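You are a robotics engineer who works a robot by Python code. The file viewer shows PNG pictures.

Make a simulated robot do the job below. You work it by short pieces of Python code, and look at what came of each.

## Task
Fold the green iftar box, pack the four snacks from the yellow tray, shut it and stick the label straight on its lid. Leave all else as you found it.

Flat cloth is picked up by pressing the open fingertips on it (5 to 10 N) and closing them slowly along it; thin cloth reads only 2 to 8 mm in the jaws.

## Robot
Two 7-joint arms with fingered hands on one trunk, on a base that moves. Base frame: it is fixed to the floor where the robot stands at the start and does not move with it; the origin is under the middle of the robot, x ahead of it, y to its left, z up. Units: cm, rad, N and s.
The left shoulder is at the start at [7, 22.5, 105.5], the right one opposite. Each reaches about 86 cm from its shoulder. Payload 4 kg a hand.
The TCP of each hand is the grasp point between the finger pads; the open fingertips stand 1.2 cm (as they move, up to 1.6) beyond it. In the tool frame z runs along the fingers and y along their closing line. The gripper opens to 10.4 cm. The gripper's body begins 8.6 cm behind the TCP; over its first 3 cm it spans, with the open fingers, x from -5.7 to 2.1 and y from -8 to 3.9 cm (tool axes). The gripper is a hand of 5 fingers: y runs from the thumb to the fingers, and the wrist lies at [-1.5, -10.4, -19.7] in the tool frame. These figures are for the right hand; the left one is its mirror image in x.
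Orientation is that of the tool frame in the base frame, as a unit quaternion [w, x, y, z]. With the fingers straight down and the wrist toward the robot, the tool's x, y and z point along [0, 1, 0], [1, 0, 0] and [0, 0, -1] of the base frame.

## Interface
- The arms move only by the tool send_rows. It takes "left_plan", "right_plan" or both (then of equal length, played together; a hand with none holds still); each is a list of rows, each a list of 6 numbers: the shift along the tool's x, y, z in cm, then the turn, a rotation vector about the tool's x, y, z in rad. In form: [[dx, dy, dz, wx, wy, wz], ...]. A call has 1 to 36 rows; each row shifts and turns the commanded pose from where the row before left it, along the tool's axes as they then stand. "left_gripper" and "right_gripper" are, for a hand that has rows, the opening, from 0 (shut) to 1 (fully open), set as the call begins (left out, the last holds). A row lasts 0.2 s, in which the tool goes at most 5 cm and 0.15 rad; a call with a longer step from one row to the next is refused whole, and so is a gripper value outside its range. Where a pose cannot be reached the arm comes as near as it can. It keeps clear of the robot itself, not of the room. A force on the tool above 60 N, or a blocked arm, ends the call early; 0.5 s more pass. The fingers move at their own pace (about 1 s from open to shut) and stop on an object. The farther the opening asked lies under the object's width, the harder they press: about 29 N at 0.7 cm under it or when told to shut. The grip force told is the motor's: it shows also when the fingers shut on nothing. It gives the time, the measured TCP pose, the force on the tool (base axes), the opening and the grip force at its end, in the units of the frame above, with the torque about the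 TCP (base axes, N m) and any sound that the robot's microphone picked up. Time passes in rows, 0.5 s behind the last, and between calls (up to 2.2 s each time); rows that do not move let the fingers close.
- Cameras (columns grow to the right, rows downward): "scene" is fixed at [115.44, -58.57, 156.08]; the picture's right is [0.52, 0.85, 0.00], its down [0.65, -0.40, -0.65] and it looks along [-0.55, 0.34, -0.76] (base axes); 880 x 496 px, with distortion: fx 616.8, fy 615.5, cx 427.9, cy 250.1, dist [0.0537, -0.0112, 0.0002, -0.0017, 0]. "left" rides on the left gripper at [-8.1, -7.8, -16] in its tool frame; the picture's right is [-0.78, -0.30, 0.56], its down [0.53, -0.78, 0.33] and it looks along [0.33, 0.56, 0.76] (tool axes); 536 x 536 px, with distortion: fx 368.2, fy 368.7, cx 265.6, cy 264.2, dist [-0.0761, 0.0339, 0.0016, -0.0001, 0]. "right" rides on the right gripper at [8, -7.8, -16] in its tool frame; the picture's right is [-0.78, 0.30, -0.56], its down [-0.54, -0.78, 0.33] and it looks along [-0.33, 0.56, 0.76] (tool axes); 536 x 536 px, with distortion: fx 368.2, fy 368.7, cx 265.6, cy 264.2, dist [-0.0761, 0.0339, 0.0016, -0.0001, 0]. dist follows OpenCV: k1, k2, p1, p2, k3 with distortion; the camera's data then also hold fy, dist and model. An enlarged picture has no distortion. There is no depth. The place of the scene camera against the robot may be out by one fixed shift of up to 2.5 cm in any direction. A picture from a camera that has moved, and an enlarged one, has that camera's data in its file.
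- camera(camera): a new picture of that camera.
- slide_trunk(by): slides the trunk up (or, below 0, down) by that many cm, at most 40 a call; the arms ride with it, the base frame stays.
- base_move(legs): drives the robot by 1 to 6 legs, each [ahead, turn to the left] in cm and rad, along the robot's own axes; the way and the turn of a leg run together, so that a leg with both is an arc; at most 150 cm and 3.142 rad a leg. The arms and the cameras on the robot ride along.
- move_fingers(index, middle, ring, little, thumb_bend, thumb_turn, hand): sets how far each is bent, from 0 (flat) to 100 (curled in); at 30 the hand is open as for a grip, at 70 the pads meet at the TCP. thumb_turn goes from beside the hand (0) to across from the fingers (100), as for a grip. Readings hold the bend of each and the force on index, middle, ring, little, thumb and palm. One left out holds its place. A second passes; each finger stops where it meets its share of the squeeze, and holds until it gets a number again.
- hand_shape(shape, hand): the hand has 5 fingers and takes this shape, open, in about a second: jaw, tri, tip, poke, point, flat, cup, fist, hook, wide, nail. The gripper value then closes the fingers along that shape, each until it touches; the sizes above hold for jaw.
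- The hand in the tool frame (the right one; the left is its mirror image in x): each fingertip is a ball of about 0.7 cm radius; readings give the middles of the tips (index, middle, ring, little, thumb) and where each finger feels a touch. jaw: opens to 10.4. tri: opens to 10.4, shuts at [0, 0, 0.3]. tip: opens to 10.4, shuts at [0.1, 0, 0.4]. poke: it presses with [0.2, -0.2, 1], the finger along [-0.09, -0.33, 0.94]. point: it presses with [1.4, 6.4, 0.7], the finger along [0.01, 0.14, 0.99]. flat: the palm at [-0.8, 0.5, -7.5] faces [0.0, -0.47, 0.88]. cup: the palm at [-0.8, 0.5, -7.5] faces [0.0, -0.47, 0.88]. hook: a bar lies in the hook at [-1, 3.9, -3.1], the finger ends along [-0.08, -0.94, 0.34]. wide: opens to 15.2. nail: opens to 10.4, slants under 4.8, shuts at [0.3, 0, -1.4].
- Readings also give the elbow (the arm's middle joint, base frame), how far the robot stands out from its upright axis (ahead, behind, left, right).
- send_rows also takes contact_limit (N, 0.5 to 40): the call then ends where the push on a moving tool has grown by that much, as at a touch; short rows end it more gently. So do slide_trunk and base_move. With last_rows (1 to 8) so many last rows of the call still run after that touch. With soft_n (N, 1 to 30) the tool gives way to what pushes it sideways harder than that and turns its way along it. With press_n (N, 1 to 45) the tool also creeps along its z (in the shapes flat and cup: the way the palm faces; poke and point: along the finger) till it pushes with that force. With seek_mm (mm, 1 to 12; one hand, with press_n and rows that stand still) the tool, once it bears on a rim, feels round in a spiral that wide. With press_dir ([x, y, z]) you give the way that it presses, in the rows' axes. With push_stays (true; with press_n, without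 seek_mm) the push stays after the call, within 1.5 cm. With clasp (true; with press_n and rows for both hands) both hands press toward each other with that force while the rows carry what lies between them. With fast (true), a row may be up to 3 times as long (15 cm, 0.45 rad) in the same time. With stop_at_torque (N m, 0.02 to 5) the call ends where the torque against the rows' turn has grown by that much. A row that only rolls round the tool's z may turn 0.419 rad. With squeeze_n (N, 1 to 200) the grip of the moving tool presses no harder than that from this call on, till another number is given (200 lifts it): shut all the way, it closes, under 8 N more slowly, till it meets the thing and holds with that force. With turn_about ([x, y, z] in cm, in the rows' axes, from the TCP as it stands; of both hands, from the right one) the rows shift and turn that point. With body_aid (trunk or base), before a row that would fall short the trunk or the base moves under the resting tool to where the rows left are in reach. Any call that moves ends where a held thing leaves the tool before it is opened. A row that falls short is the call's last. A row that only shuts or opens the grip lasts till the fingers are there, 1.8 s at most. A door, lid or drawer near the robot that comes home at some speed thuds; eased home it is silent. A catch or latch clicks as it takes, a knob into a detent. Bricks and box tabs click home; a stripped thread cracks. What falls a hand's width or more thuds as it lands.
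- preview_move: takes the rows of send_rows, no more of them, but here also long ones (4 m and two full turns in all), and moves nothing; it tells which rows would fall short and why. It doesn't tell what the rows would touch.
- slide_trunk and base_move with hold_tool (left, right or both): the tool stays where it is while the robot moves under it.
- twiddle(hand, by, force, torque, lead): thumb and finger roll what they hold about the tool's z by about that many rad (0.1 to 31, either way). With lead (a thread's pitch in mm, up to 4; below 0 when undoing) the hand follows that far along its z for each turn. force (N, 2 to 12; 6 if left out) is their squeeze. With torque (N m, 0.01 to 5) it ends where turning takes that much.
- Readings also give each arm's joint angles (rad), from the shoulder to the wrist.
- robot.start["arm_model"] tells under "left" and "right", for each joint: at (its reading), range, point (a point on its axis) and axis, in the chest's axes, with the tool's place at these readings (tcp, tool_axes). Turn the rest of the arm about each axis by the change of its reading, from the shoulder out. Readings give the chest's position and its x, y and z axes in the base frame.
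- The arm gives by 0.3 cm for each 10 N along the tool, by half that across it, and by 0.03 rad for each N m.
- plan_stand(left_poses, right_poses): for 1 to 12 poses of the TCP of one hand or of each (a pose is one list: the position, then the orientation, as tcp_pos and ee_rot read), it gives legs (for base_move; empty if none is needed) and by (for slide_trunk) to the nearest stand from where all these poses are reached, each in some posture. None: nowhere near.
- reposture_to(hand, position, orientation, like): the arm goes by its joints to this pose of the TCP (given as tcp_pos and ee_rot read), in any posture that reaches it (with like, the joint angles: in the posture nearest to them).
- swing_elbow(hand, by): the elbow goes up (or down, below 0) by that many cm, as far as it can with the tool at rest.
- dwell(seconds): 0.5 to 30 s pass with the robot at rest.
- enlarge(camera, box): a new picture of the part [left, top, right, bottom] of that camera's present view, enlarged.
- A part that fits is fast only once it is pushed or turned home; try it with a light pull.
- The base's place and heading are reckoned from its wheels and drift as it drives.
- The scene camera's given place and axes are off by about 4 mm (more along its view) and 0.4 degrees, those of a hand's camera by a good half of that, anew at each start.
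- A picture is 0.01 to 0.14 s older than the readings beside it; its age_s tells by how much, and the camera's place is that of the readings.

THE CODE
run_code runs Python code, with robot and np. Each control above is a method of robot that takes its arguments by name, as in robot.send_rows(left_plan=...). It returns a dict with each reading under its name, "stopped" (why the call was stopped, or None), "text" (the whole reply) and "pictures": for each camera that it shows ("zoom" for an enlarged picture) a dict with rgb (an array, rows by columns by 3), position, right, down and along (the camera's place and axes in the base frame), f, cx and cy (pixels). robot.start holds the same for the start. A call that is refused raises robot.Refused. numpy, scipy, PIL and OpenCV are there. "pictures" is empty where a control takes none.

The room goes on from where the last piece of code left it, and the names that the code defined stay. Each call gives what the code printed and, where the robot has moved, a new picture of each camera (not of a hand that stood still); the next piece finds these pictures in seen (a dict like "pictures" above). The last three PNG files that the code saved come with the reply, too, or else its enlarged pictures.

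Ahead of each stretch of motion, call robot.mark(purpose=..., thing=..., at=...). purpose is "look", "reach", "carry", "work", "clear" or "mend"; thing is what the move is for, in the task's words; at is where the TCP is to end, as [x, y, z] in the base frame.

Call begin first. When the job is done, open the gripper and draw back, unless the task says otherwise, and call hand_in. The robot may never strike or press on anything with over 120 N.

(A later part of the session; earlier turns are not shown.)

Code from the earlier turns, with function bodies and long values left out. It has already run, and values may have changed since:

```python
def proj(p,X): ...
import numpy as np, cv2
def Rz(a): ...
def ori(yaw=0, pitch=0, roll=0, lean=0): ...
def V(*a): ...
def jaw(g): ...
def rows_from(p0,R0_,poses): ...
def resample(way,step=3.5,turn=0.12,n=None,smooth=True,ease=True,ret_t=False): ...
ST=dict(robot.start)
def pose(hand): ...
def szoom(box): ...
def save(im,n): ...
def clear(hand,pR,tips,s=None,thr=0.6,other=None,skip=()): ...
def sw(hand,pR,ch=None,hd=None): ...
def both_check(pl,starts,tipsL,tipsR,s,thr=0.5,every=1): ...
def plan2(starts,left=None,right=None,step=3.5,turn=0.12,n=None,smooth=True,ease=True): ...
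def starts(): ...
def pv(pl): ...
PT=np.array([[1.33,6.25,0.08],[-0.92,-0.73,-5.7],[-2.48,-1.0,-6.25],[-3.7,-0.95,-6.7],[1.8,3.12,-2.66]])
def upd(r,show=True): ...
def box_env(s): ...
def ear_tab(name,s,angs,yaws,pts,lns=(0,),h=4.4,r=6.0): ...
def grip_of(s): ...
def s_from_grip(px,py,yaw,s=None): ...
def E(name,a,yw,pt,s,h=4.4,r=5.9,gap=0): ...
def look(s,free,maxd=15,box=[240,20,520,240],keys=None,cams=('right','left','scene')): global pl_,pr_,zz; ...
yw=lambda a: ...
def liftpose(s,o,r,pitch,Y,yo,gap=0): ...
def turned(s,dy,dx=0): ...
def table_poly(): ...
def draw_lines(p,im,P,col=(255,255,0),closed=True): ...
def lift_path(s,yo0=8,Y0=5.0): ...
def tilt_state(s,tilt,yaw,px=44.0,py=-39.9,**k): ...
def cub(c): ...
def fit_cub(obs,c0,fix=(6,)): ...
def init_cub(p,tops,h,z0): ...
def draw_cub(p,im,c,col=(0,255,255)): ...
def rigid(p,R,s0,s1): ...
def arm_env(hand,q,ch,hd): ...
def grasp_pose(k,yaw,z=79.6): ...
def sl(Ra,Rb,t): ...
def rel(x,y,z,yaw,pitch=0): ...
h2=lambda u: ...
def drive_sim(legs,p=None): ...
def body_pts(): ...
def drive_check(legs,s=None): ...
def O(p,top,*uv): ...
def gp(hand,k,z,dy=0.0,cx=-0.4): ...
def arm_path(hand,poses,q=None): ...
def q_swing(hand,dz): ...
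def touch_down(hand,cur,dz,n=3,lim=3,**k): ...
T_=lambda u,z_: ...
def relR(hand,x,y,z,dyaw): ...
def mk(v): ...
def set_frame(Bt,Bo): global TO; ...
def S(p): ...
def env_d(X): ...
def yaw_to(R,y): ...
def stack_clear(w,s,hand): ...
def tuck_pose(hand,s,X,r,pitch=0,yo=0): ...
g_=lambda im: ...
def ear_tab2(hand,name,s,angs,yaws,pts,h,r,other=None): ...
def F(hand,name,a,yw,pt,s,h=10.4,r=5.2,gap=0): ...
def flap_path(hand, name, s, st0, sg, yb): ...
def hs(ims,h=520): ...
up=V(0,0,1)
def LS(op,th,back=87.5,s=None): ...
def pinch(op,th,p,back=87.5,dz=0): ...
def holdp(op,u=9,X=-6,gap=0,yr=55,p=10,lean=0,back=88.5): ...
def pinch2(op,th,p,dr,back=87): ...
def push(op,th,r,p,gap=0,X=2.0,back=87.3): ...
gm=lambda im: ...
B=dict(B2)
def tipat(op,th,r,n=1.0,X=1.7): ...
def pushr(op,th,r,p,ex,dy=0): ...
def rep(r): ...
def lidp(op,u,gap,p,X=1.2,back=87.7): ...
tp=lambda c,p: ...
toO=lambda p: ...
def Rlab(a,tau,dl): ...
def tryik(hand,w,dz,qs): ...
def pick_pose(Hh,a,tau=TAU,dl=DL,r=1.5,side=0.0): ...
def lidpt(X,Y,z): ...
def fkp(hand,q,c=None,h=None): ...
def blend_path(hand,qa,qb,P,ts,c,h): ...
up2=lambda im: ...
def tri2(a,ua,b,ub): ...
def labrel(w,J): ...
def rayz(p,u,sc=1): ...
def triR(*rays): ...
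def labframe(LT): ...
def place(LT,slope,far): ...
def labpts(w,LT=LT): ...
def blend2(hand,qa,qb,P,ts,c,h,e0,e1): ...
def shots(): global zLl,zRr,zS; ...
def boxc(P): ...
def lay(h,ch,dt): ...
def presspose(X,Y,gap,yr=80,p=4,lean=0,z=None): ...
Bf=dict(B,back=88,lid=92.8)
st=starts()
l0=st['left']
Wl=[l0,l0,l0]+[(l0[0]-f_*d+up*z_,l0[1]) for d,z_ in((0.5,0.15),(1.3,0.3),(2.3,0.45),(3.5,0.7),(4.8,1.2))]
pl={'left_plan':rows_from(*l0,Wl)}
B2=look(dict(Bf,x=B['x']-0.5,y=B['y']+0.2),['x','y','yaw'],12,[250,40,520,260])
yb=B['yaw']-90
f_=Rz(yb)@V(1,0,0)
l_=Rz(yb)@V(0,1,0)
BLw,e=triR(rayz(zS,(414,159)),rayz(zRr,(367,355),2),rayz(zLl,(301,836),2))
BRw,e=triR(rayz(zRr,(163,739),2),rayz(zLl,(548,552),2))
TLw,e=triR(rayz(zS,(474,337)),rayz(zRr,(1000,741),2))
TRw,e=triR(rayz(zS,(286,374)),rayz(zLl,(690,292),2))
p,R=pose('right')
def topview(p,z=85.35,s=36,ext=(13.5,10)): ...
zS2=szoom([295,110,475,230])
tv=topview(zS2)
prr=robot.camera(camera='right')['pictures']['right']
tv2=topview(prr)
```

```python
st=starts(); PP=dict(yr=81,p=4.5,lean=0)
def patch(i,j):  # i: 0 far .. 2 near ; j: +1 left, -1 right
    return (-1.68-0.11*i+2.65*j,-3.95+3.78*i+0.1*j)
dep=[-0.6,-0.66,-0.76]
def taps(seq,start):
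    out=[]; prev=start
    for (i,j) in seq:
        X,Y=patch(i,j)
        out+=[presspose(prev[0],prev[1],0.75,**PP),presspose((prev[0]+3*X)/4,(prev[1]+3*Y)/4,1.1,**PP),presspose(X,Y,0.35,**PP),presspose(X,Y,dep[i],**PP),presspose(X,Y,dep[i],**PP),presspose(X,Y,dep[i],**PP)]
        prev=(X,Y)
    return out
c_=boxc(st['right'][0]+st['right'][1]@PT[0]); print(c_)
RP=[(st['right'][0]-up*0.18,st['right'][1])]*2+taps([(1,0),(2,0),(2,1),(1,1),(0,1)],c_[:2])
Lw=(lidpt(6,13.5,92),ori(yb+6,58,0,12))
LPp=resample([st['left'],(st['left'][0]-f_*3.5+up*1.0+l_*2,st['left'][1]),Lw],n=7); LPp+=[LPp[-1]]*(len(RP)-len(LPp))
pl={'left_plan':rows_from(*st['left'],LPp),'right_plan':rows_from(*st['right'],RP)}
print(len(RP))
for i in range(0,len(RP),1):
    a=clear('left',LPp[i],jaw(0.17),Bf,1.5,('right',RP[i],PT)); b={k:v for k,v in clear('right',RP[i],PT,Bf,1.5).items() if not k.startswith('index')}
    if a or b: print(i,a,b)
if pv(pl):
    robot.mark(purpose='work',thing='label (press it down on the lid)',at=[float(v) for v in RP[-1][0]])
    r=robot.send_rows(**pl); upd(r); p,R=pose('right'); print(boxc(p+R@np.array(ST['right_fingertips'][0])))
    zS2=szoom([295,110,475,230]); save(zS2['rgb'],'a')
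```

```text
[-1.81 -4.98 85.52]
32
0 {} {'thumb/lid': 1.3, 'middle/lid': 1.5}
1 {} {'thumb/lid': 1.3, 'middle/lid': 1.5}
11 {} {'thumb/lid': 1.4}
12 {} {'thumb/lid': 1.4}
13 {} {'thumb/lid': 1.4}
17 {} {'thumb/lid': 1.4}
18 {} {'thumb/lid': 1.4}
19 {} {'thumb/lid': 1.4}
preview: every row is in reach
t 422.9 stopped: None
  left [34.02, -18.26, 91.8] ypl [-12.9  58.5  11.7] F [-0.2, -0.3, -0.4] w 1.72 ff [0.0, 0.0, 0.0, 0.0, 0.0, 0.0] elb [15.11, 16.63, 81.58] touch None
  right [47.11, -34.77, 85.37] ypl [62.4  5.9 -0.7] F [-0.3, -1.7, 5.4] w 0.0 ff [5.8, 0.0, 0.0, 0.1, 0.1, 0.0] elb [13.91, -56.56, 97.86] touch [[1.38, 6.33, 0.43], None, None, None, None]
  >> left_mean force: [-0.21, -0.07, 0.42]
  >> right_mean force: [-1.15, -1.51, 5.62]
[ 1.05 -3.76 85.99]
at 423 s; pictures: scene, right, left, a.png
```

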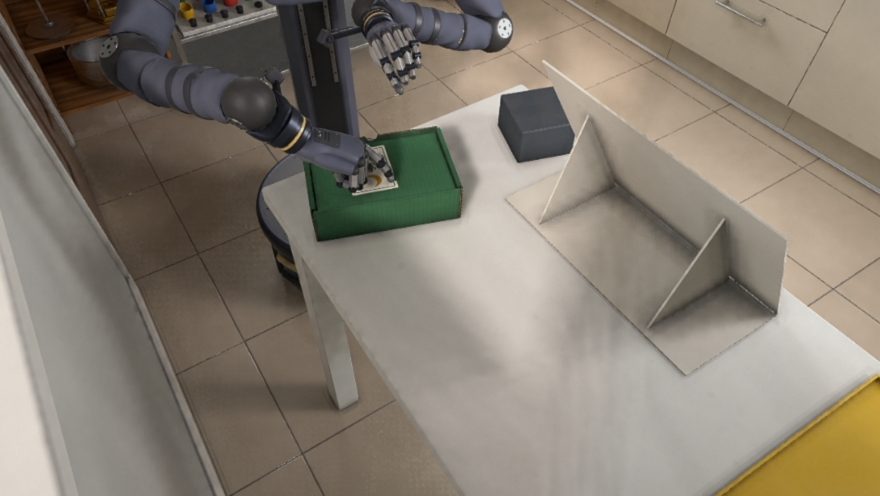

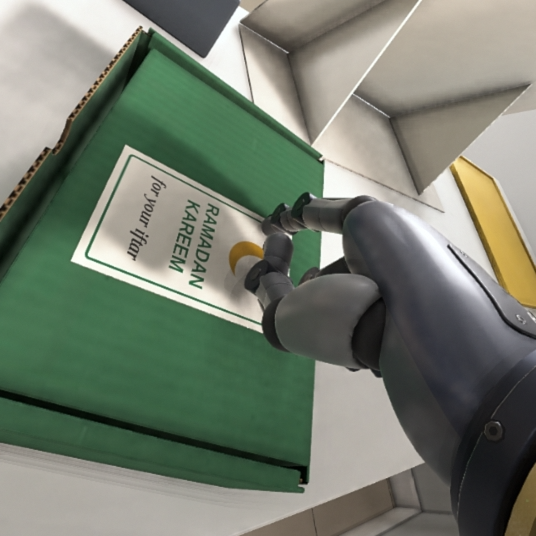

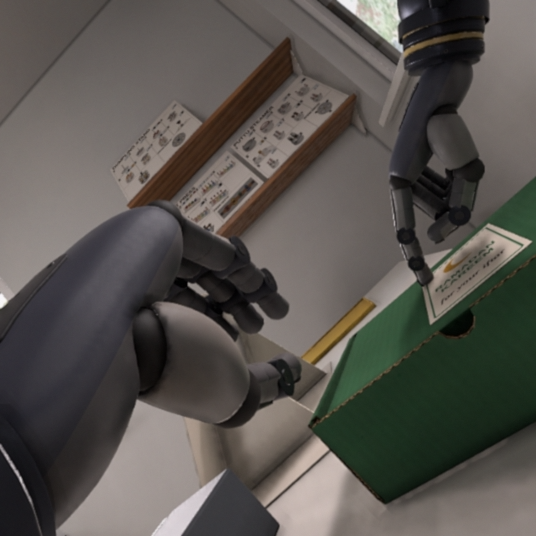

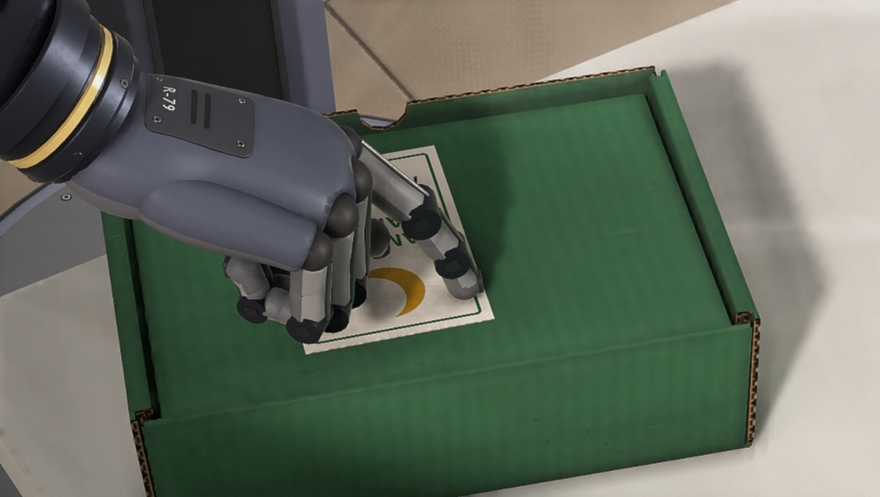

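```python
st=starts(); c_=boxc(st['right'][0]+st['right'][1]@PT[0]); print(c_)
RP=taps([(0,-1),(1,-1),(2,-1)],c_[:2])
X,Y=patch(2,-1); RP+=[presspose(X,Y,0.8,**PP),presspose(X-1.0,Y-0.3,3.0,**PP)]
for i,w in enumerate(RP):
    b={k:v for k,v in clear('right',w,PT,Bf,1.2,('left',pose('left'),jaw(0.17))).items() if not k.startswith('index')}
    if b: print(i,b)
pl={'right_plan':rows_from(*st['right'],RP)}
print(np.linalg.norm(np.array(pl['right_plan'])[:,:3],axis=1).round(1))
if pv(pl):
    robot.mark(purpose='work',thing='label (press it down on the lid)',at=[float(v) for v in RP[-1][0]])
    r=robot.send_rows(**pl); upd(r)
    zLl=robot.enlarge(camera='left',box=[400,200,536,340])['pictures']['zoom']; zRr=robot.enlarge(camera='right',box=[130,150,400,420])['pictures']['zoom']
    save(up2(zLl['rgb']),'a'); save(up2(zRr['rgb']),'b')
```

```text
[ 0.97 -3.79 85.53]
[1.3 4.  1.5 0.9 0.  0.  1.3 2.9 1.2 1.  0.  0.  1.4 2.9 1.2 1.1 0.  0.  1.6 2.4]
preview: every row is in reach
t 427.5 stopped: None
  left [34.13, -18.24, 91.72] ypl [-12.9  58.4  11.7] F [-0.7, 0.3, -0.2] w 1.72 ff [0.1, 0.0, 0.0, 0.1, 0.0, 0.0] elb [15.11, 16.63, 81.58] touch None
  right [38.34, -38.64, 88.61] ypl [61.6  4.7 -0.3] F [-1.2, -0.9, 0.5] w 9.6 ff [0.0, 0.0, 0.0, 0.1, 0.0, 0.0] elb [7.14, -63.27, 98.82] touch None
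at 428 s; pictures: scene, right, a.png, b.png
```

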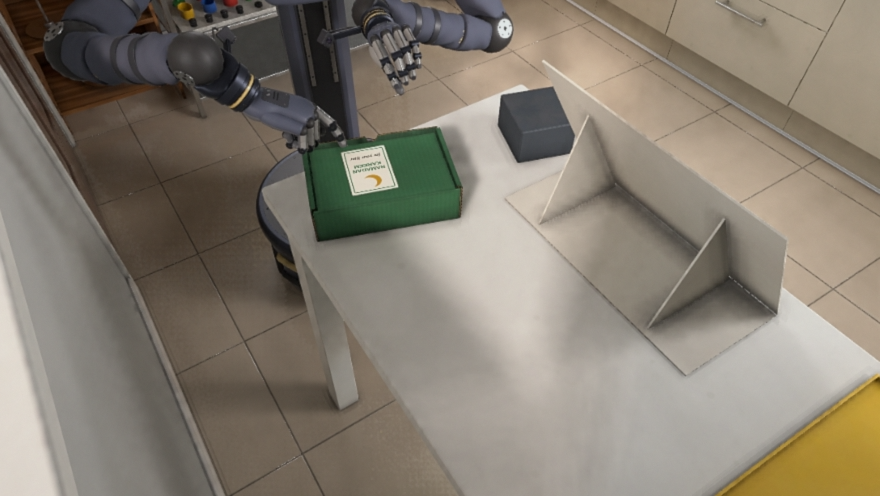

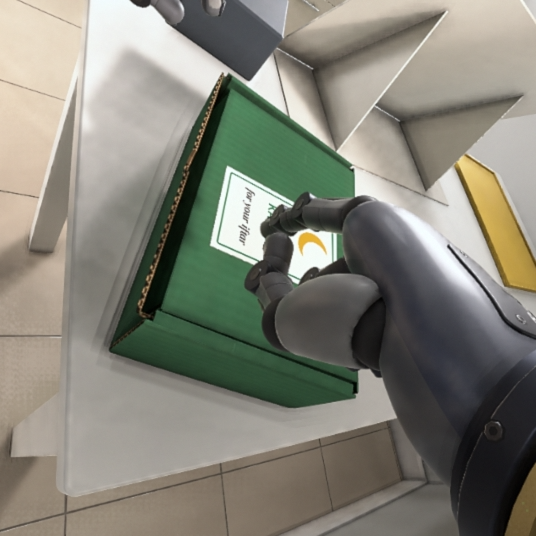

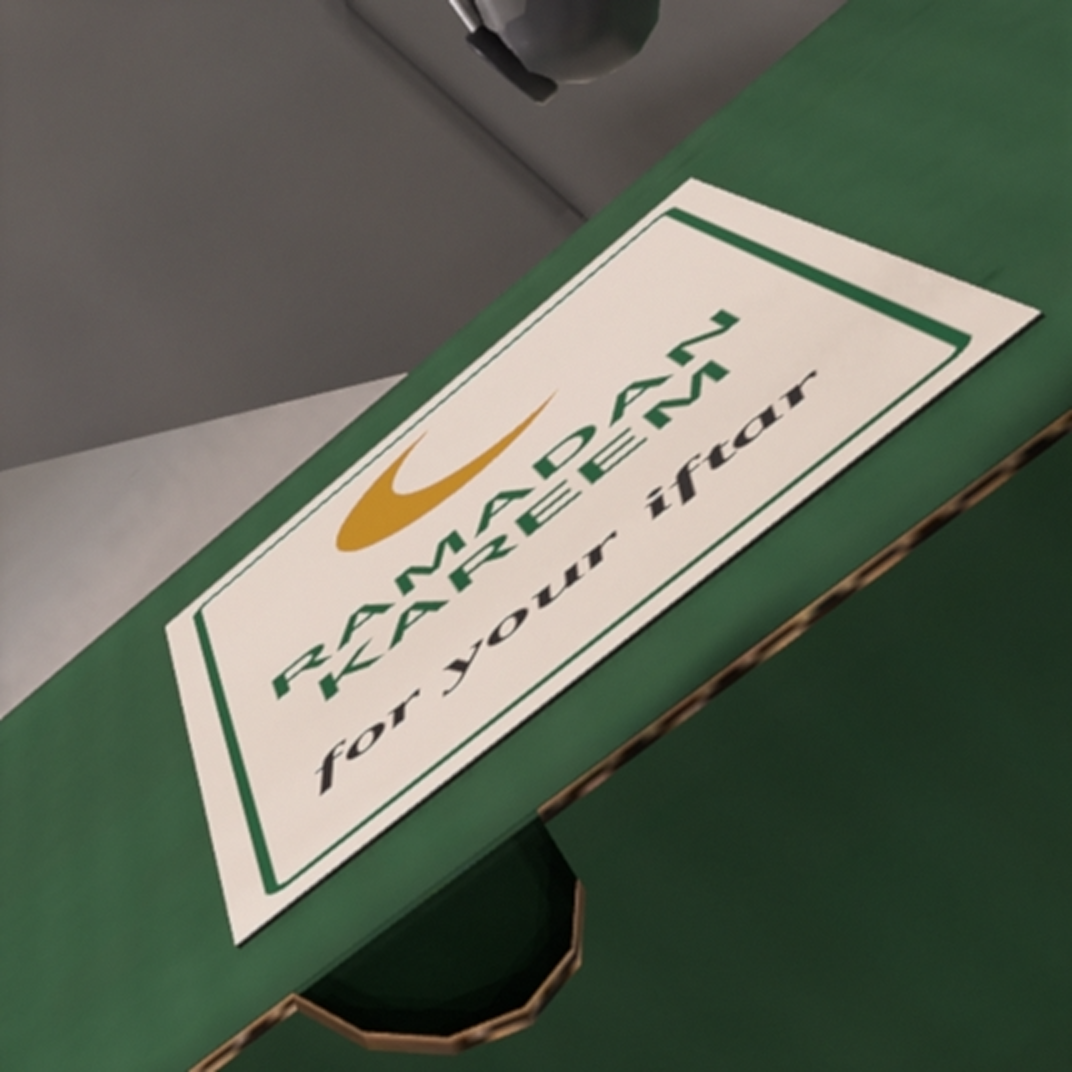

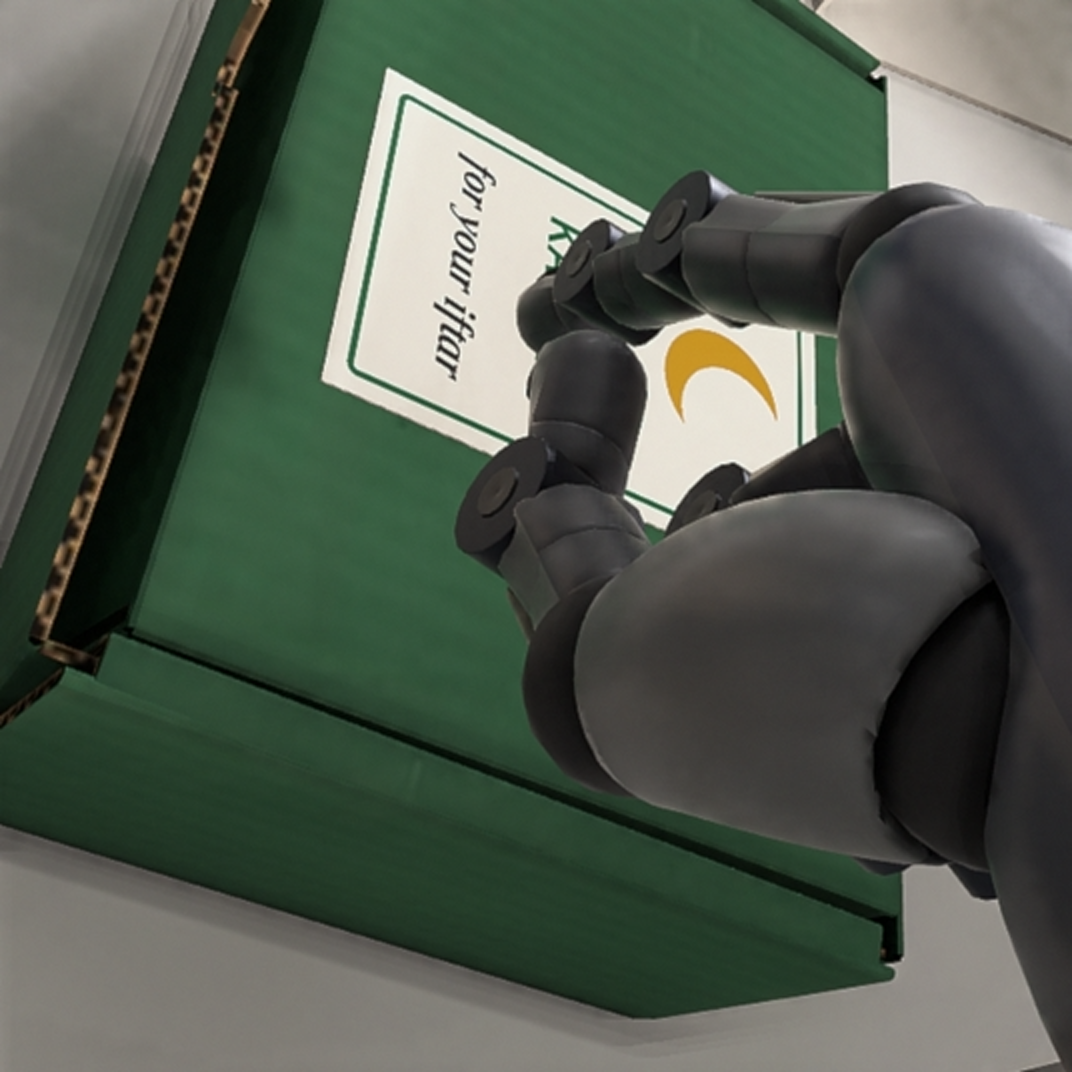

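```python
st=starts()
Rf=(V(33,-47,100),ori(35,8)); Lf=(V(30,-6,100),ori(-18,40))
pl=plan2(st,left=[Lf],right=[(st['right'][0]+up*5-l_*2,st['right'][1]),Rf],step=3.0,turn=0.1)
both_check(pl,st,jaw(1.0),PT,Bf,thr=1.5); print(sw('left',Lf),sw('right',Rf),arm_path('right',[Rf])[0],arm_path('left',[Lf])[0],clear('right',Rf,jaw(1.0),Bf,6,('left',Lf,jaw(1.0))))
if pv(pl):
    robot.mark(purpose='clear',thing='green iftar box',at=[float(v) for v in Rf[0]])
    r=robot.send_rows(**pl,left_gripper=1.0); upd(r,False)
    r=robot.hand_shape(shape='jaw',hand='right'); upd(r)
    B2=look(Bf,['x','y','yaw','front','back'],12,[250,40,520,260])
    zS2=szoom([295,110,475,235]); tv=topview(zS2)
    for X in(-11.28,11.28,-5.65,2.05): x=int((13.5-X)*36); tv[::4,x]=(255,40,40)
    for Y in(-7.9,7.1,-5.9,5.6): y=int((10+Y)*36); tv[y,::4]=(255,40,40)
    save(zS2['rgb'],'a'); save(tv,'b')
    sc=robot.camera(camera='scene')['pictures']['scene']; s0=robot.start['pictures']['scene']
    save(np.vstack([s0['rgb'],sc['rgb']]),'c')
```

```text
11.4 38.8 [(np.float64(0.0), 58.8, 134.9, 104.0, array([ -2., -69., 104.]))] [(np.float64(10.2), 32.9, 139.0, 85.0, array([ 14., -11.,  85.]))] {}
preview: left hand would fall short: row 3, 4, 5, 6, 7, 8 (row 3: joint 4 at its end (1 is at the shoulder); short by 2.3 cm and 0.052 rad; the last pose is in reach with the trunk moved by 20.0 cm; with body_aid the robot looks for a place from which the rows are in reach)
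at 428 s; pictures: scene
```

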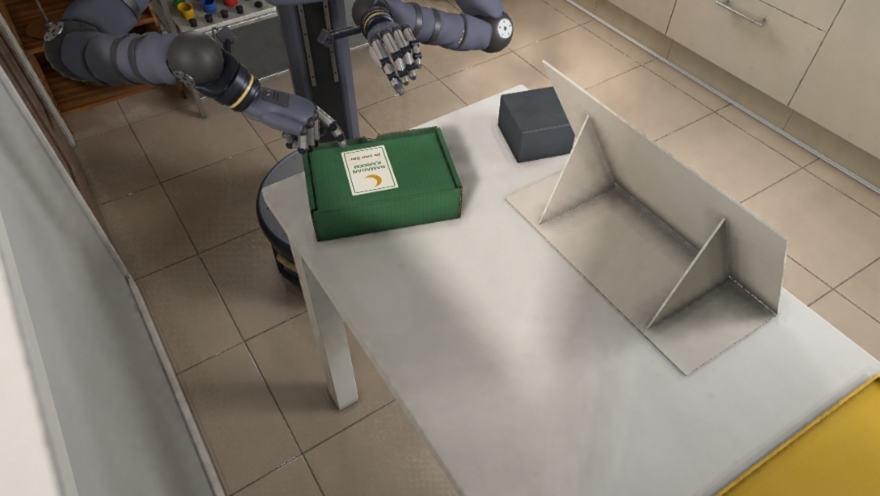

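```python
st=starts()
Rf=(st['right'][0]+up*4-l_*7-f_*2,ori(52,5)); Lf=(st['left'][0]-f_*3+l_*1+up*0.5,st['left'][1])
pl=plan2(st,left=[Lf],right=[Rf],n=5)
both_check(pl,st,jaw(1.0),PT,Bf,thr=1.5); print(sw('left',Lf),sw('right',Rf))
if pv(pl):
    robot.mark(purpose='clear',thing='green iftar box',at=[float(v) for v in Rf[0]+up*14])
    r=robot.send_rows(**pl,left_gripper=1.0); upd(r,False)
    r=robot.slide_trunk(by=14); upd(r,False)
    r=robot.hand_shape(shape='jaw',hand='right'); upd(r)
    B2=look(Bf,['x','y','yaw','front','back'],12,[250,40,520,260])
    zS2=szoom([295,110,475,235]); tv=topview(zS2)
    for X in(-11.28,11.28,-5.65,2.05): x=int((13.5-X)*36); tv[::4,x]=(255,40,40)
    for Y in(-7.9,7.1,-5.9,5.6): y=int((10+Y)*36); tv[y,::4]=(255,40,40)
    save(zS2['rgb'],'a'); save(tv,'b')
    sc=robot.camera(camera='scene')['pictures']['scene']; s0=robot.start['pictures']['scene']
    save(np.vstack([s0['rgb'],sc['rgb']]),'c')
```

```text
24.7 41.8
preview: every row is in reach
t 432.6 stopped: None
  left [31.61, -16.33, 106.44] ypl [-12.9  58.5  11.6] F [0.3, 0.0, 1.0] w 9.79 ff [0.0, 0.0, 0.0, 0.1, 0.0, 0.0] elb [13.85, 18.36, 95.71] touch None
  right [34.19, -44.53, 106.45] ypl [51.9  4.9  0.7] F [0.4, 0.2, -0.3] w 9.63 ff [0.0, 0.1, 0.0, 0.0, 0.0, 0.0] elb [1.14, -67.29, 115.37] touch None
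{'x': 44.91, 'y': -28.41, 'yaw': 71.01, 'front': 87.86, 'back': 87.67} median err px 0.58 n 685
at 437 s; pictures: scene, right, left, a.png, b.png, c.png
```

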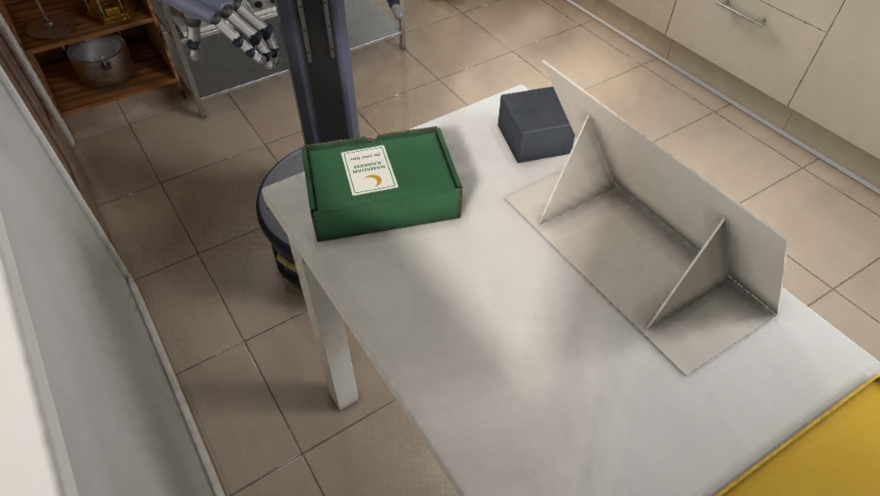

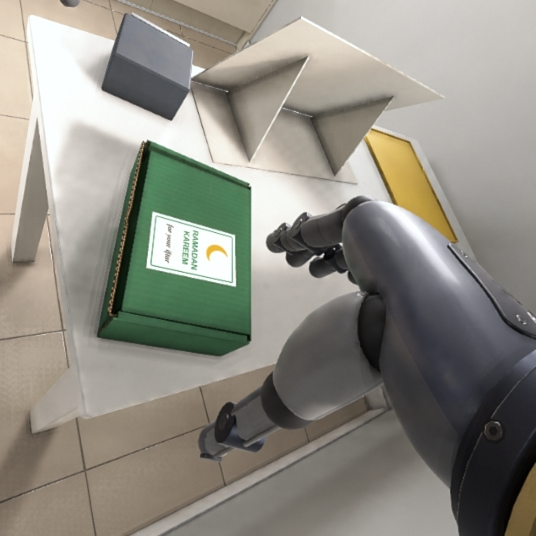

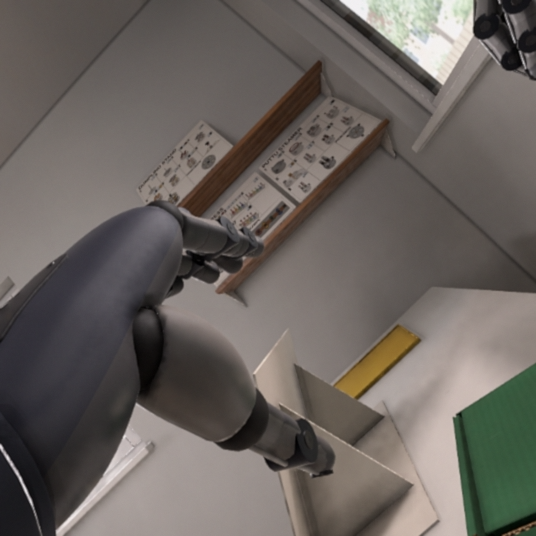

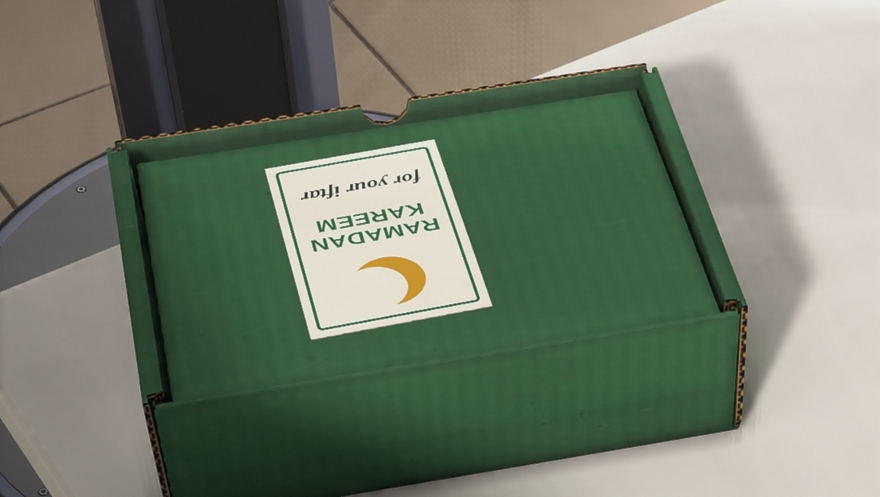

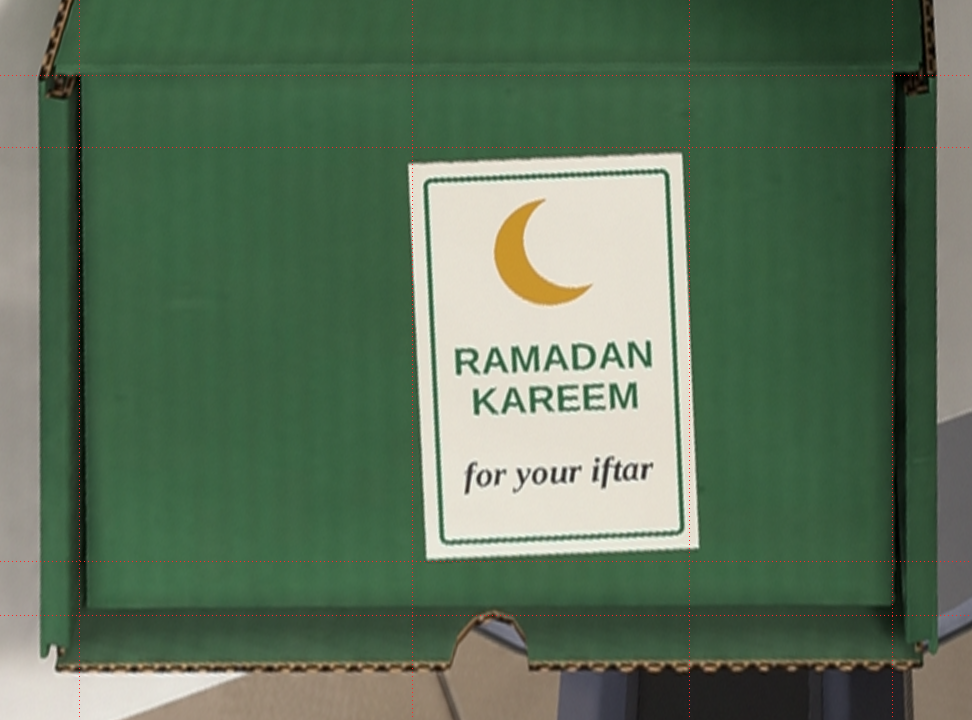

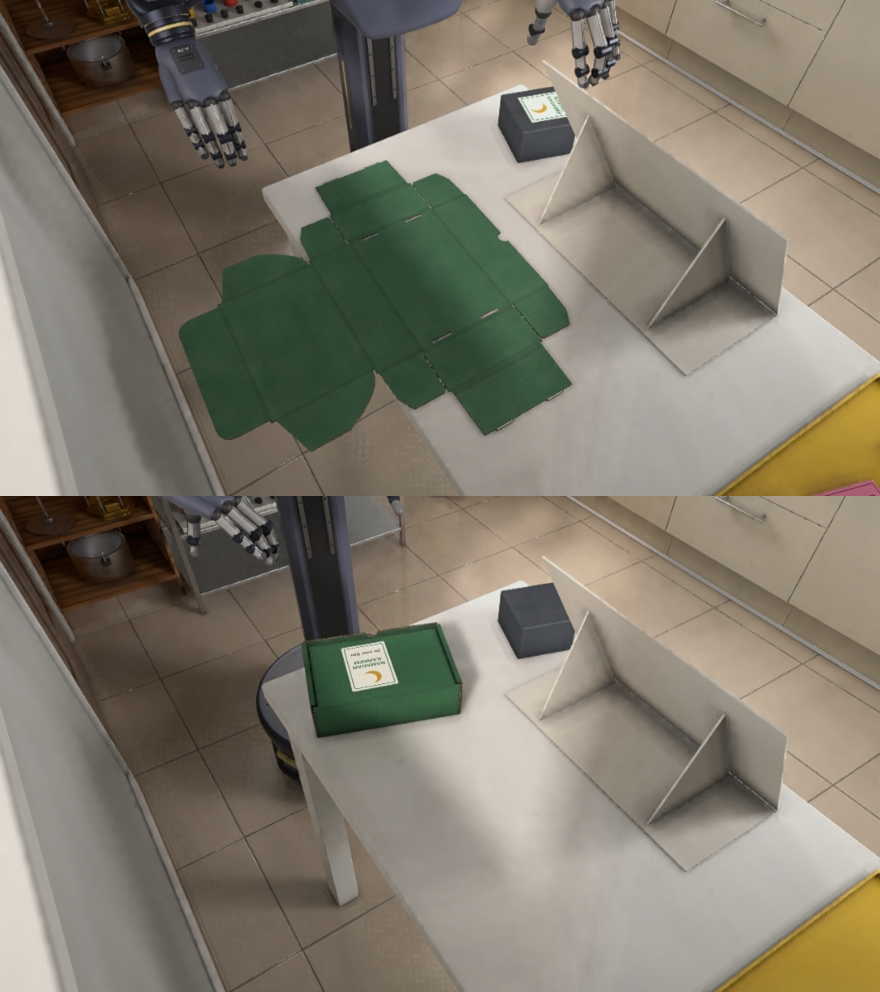

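Request:
hand_in()

```text
Handed in.
```

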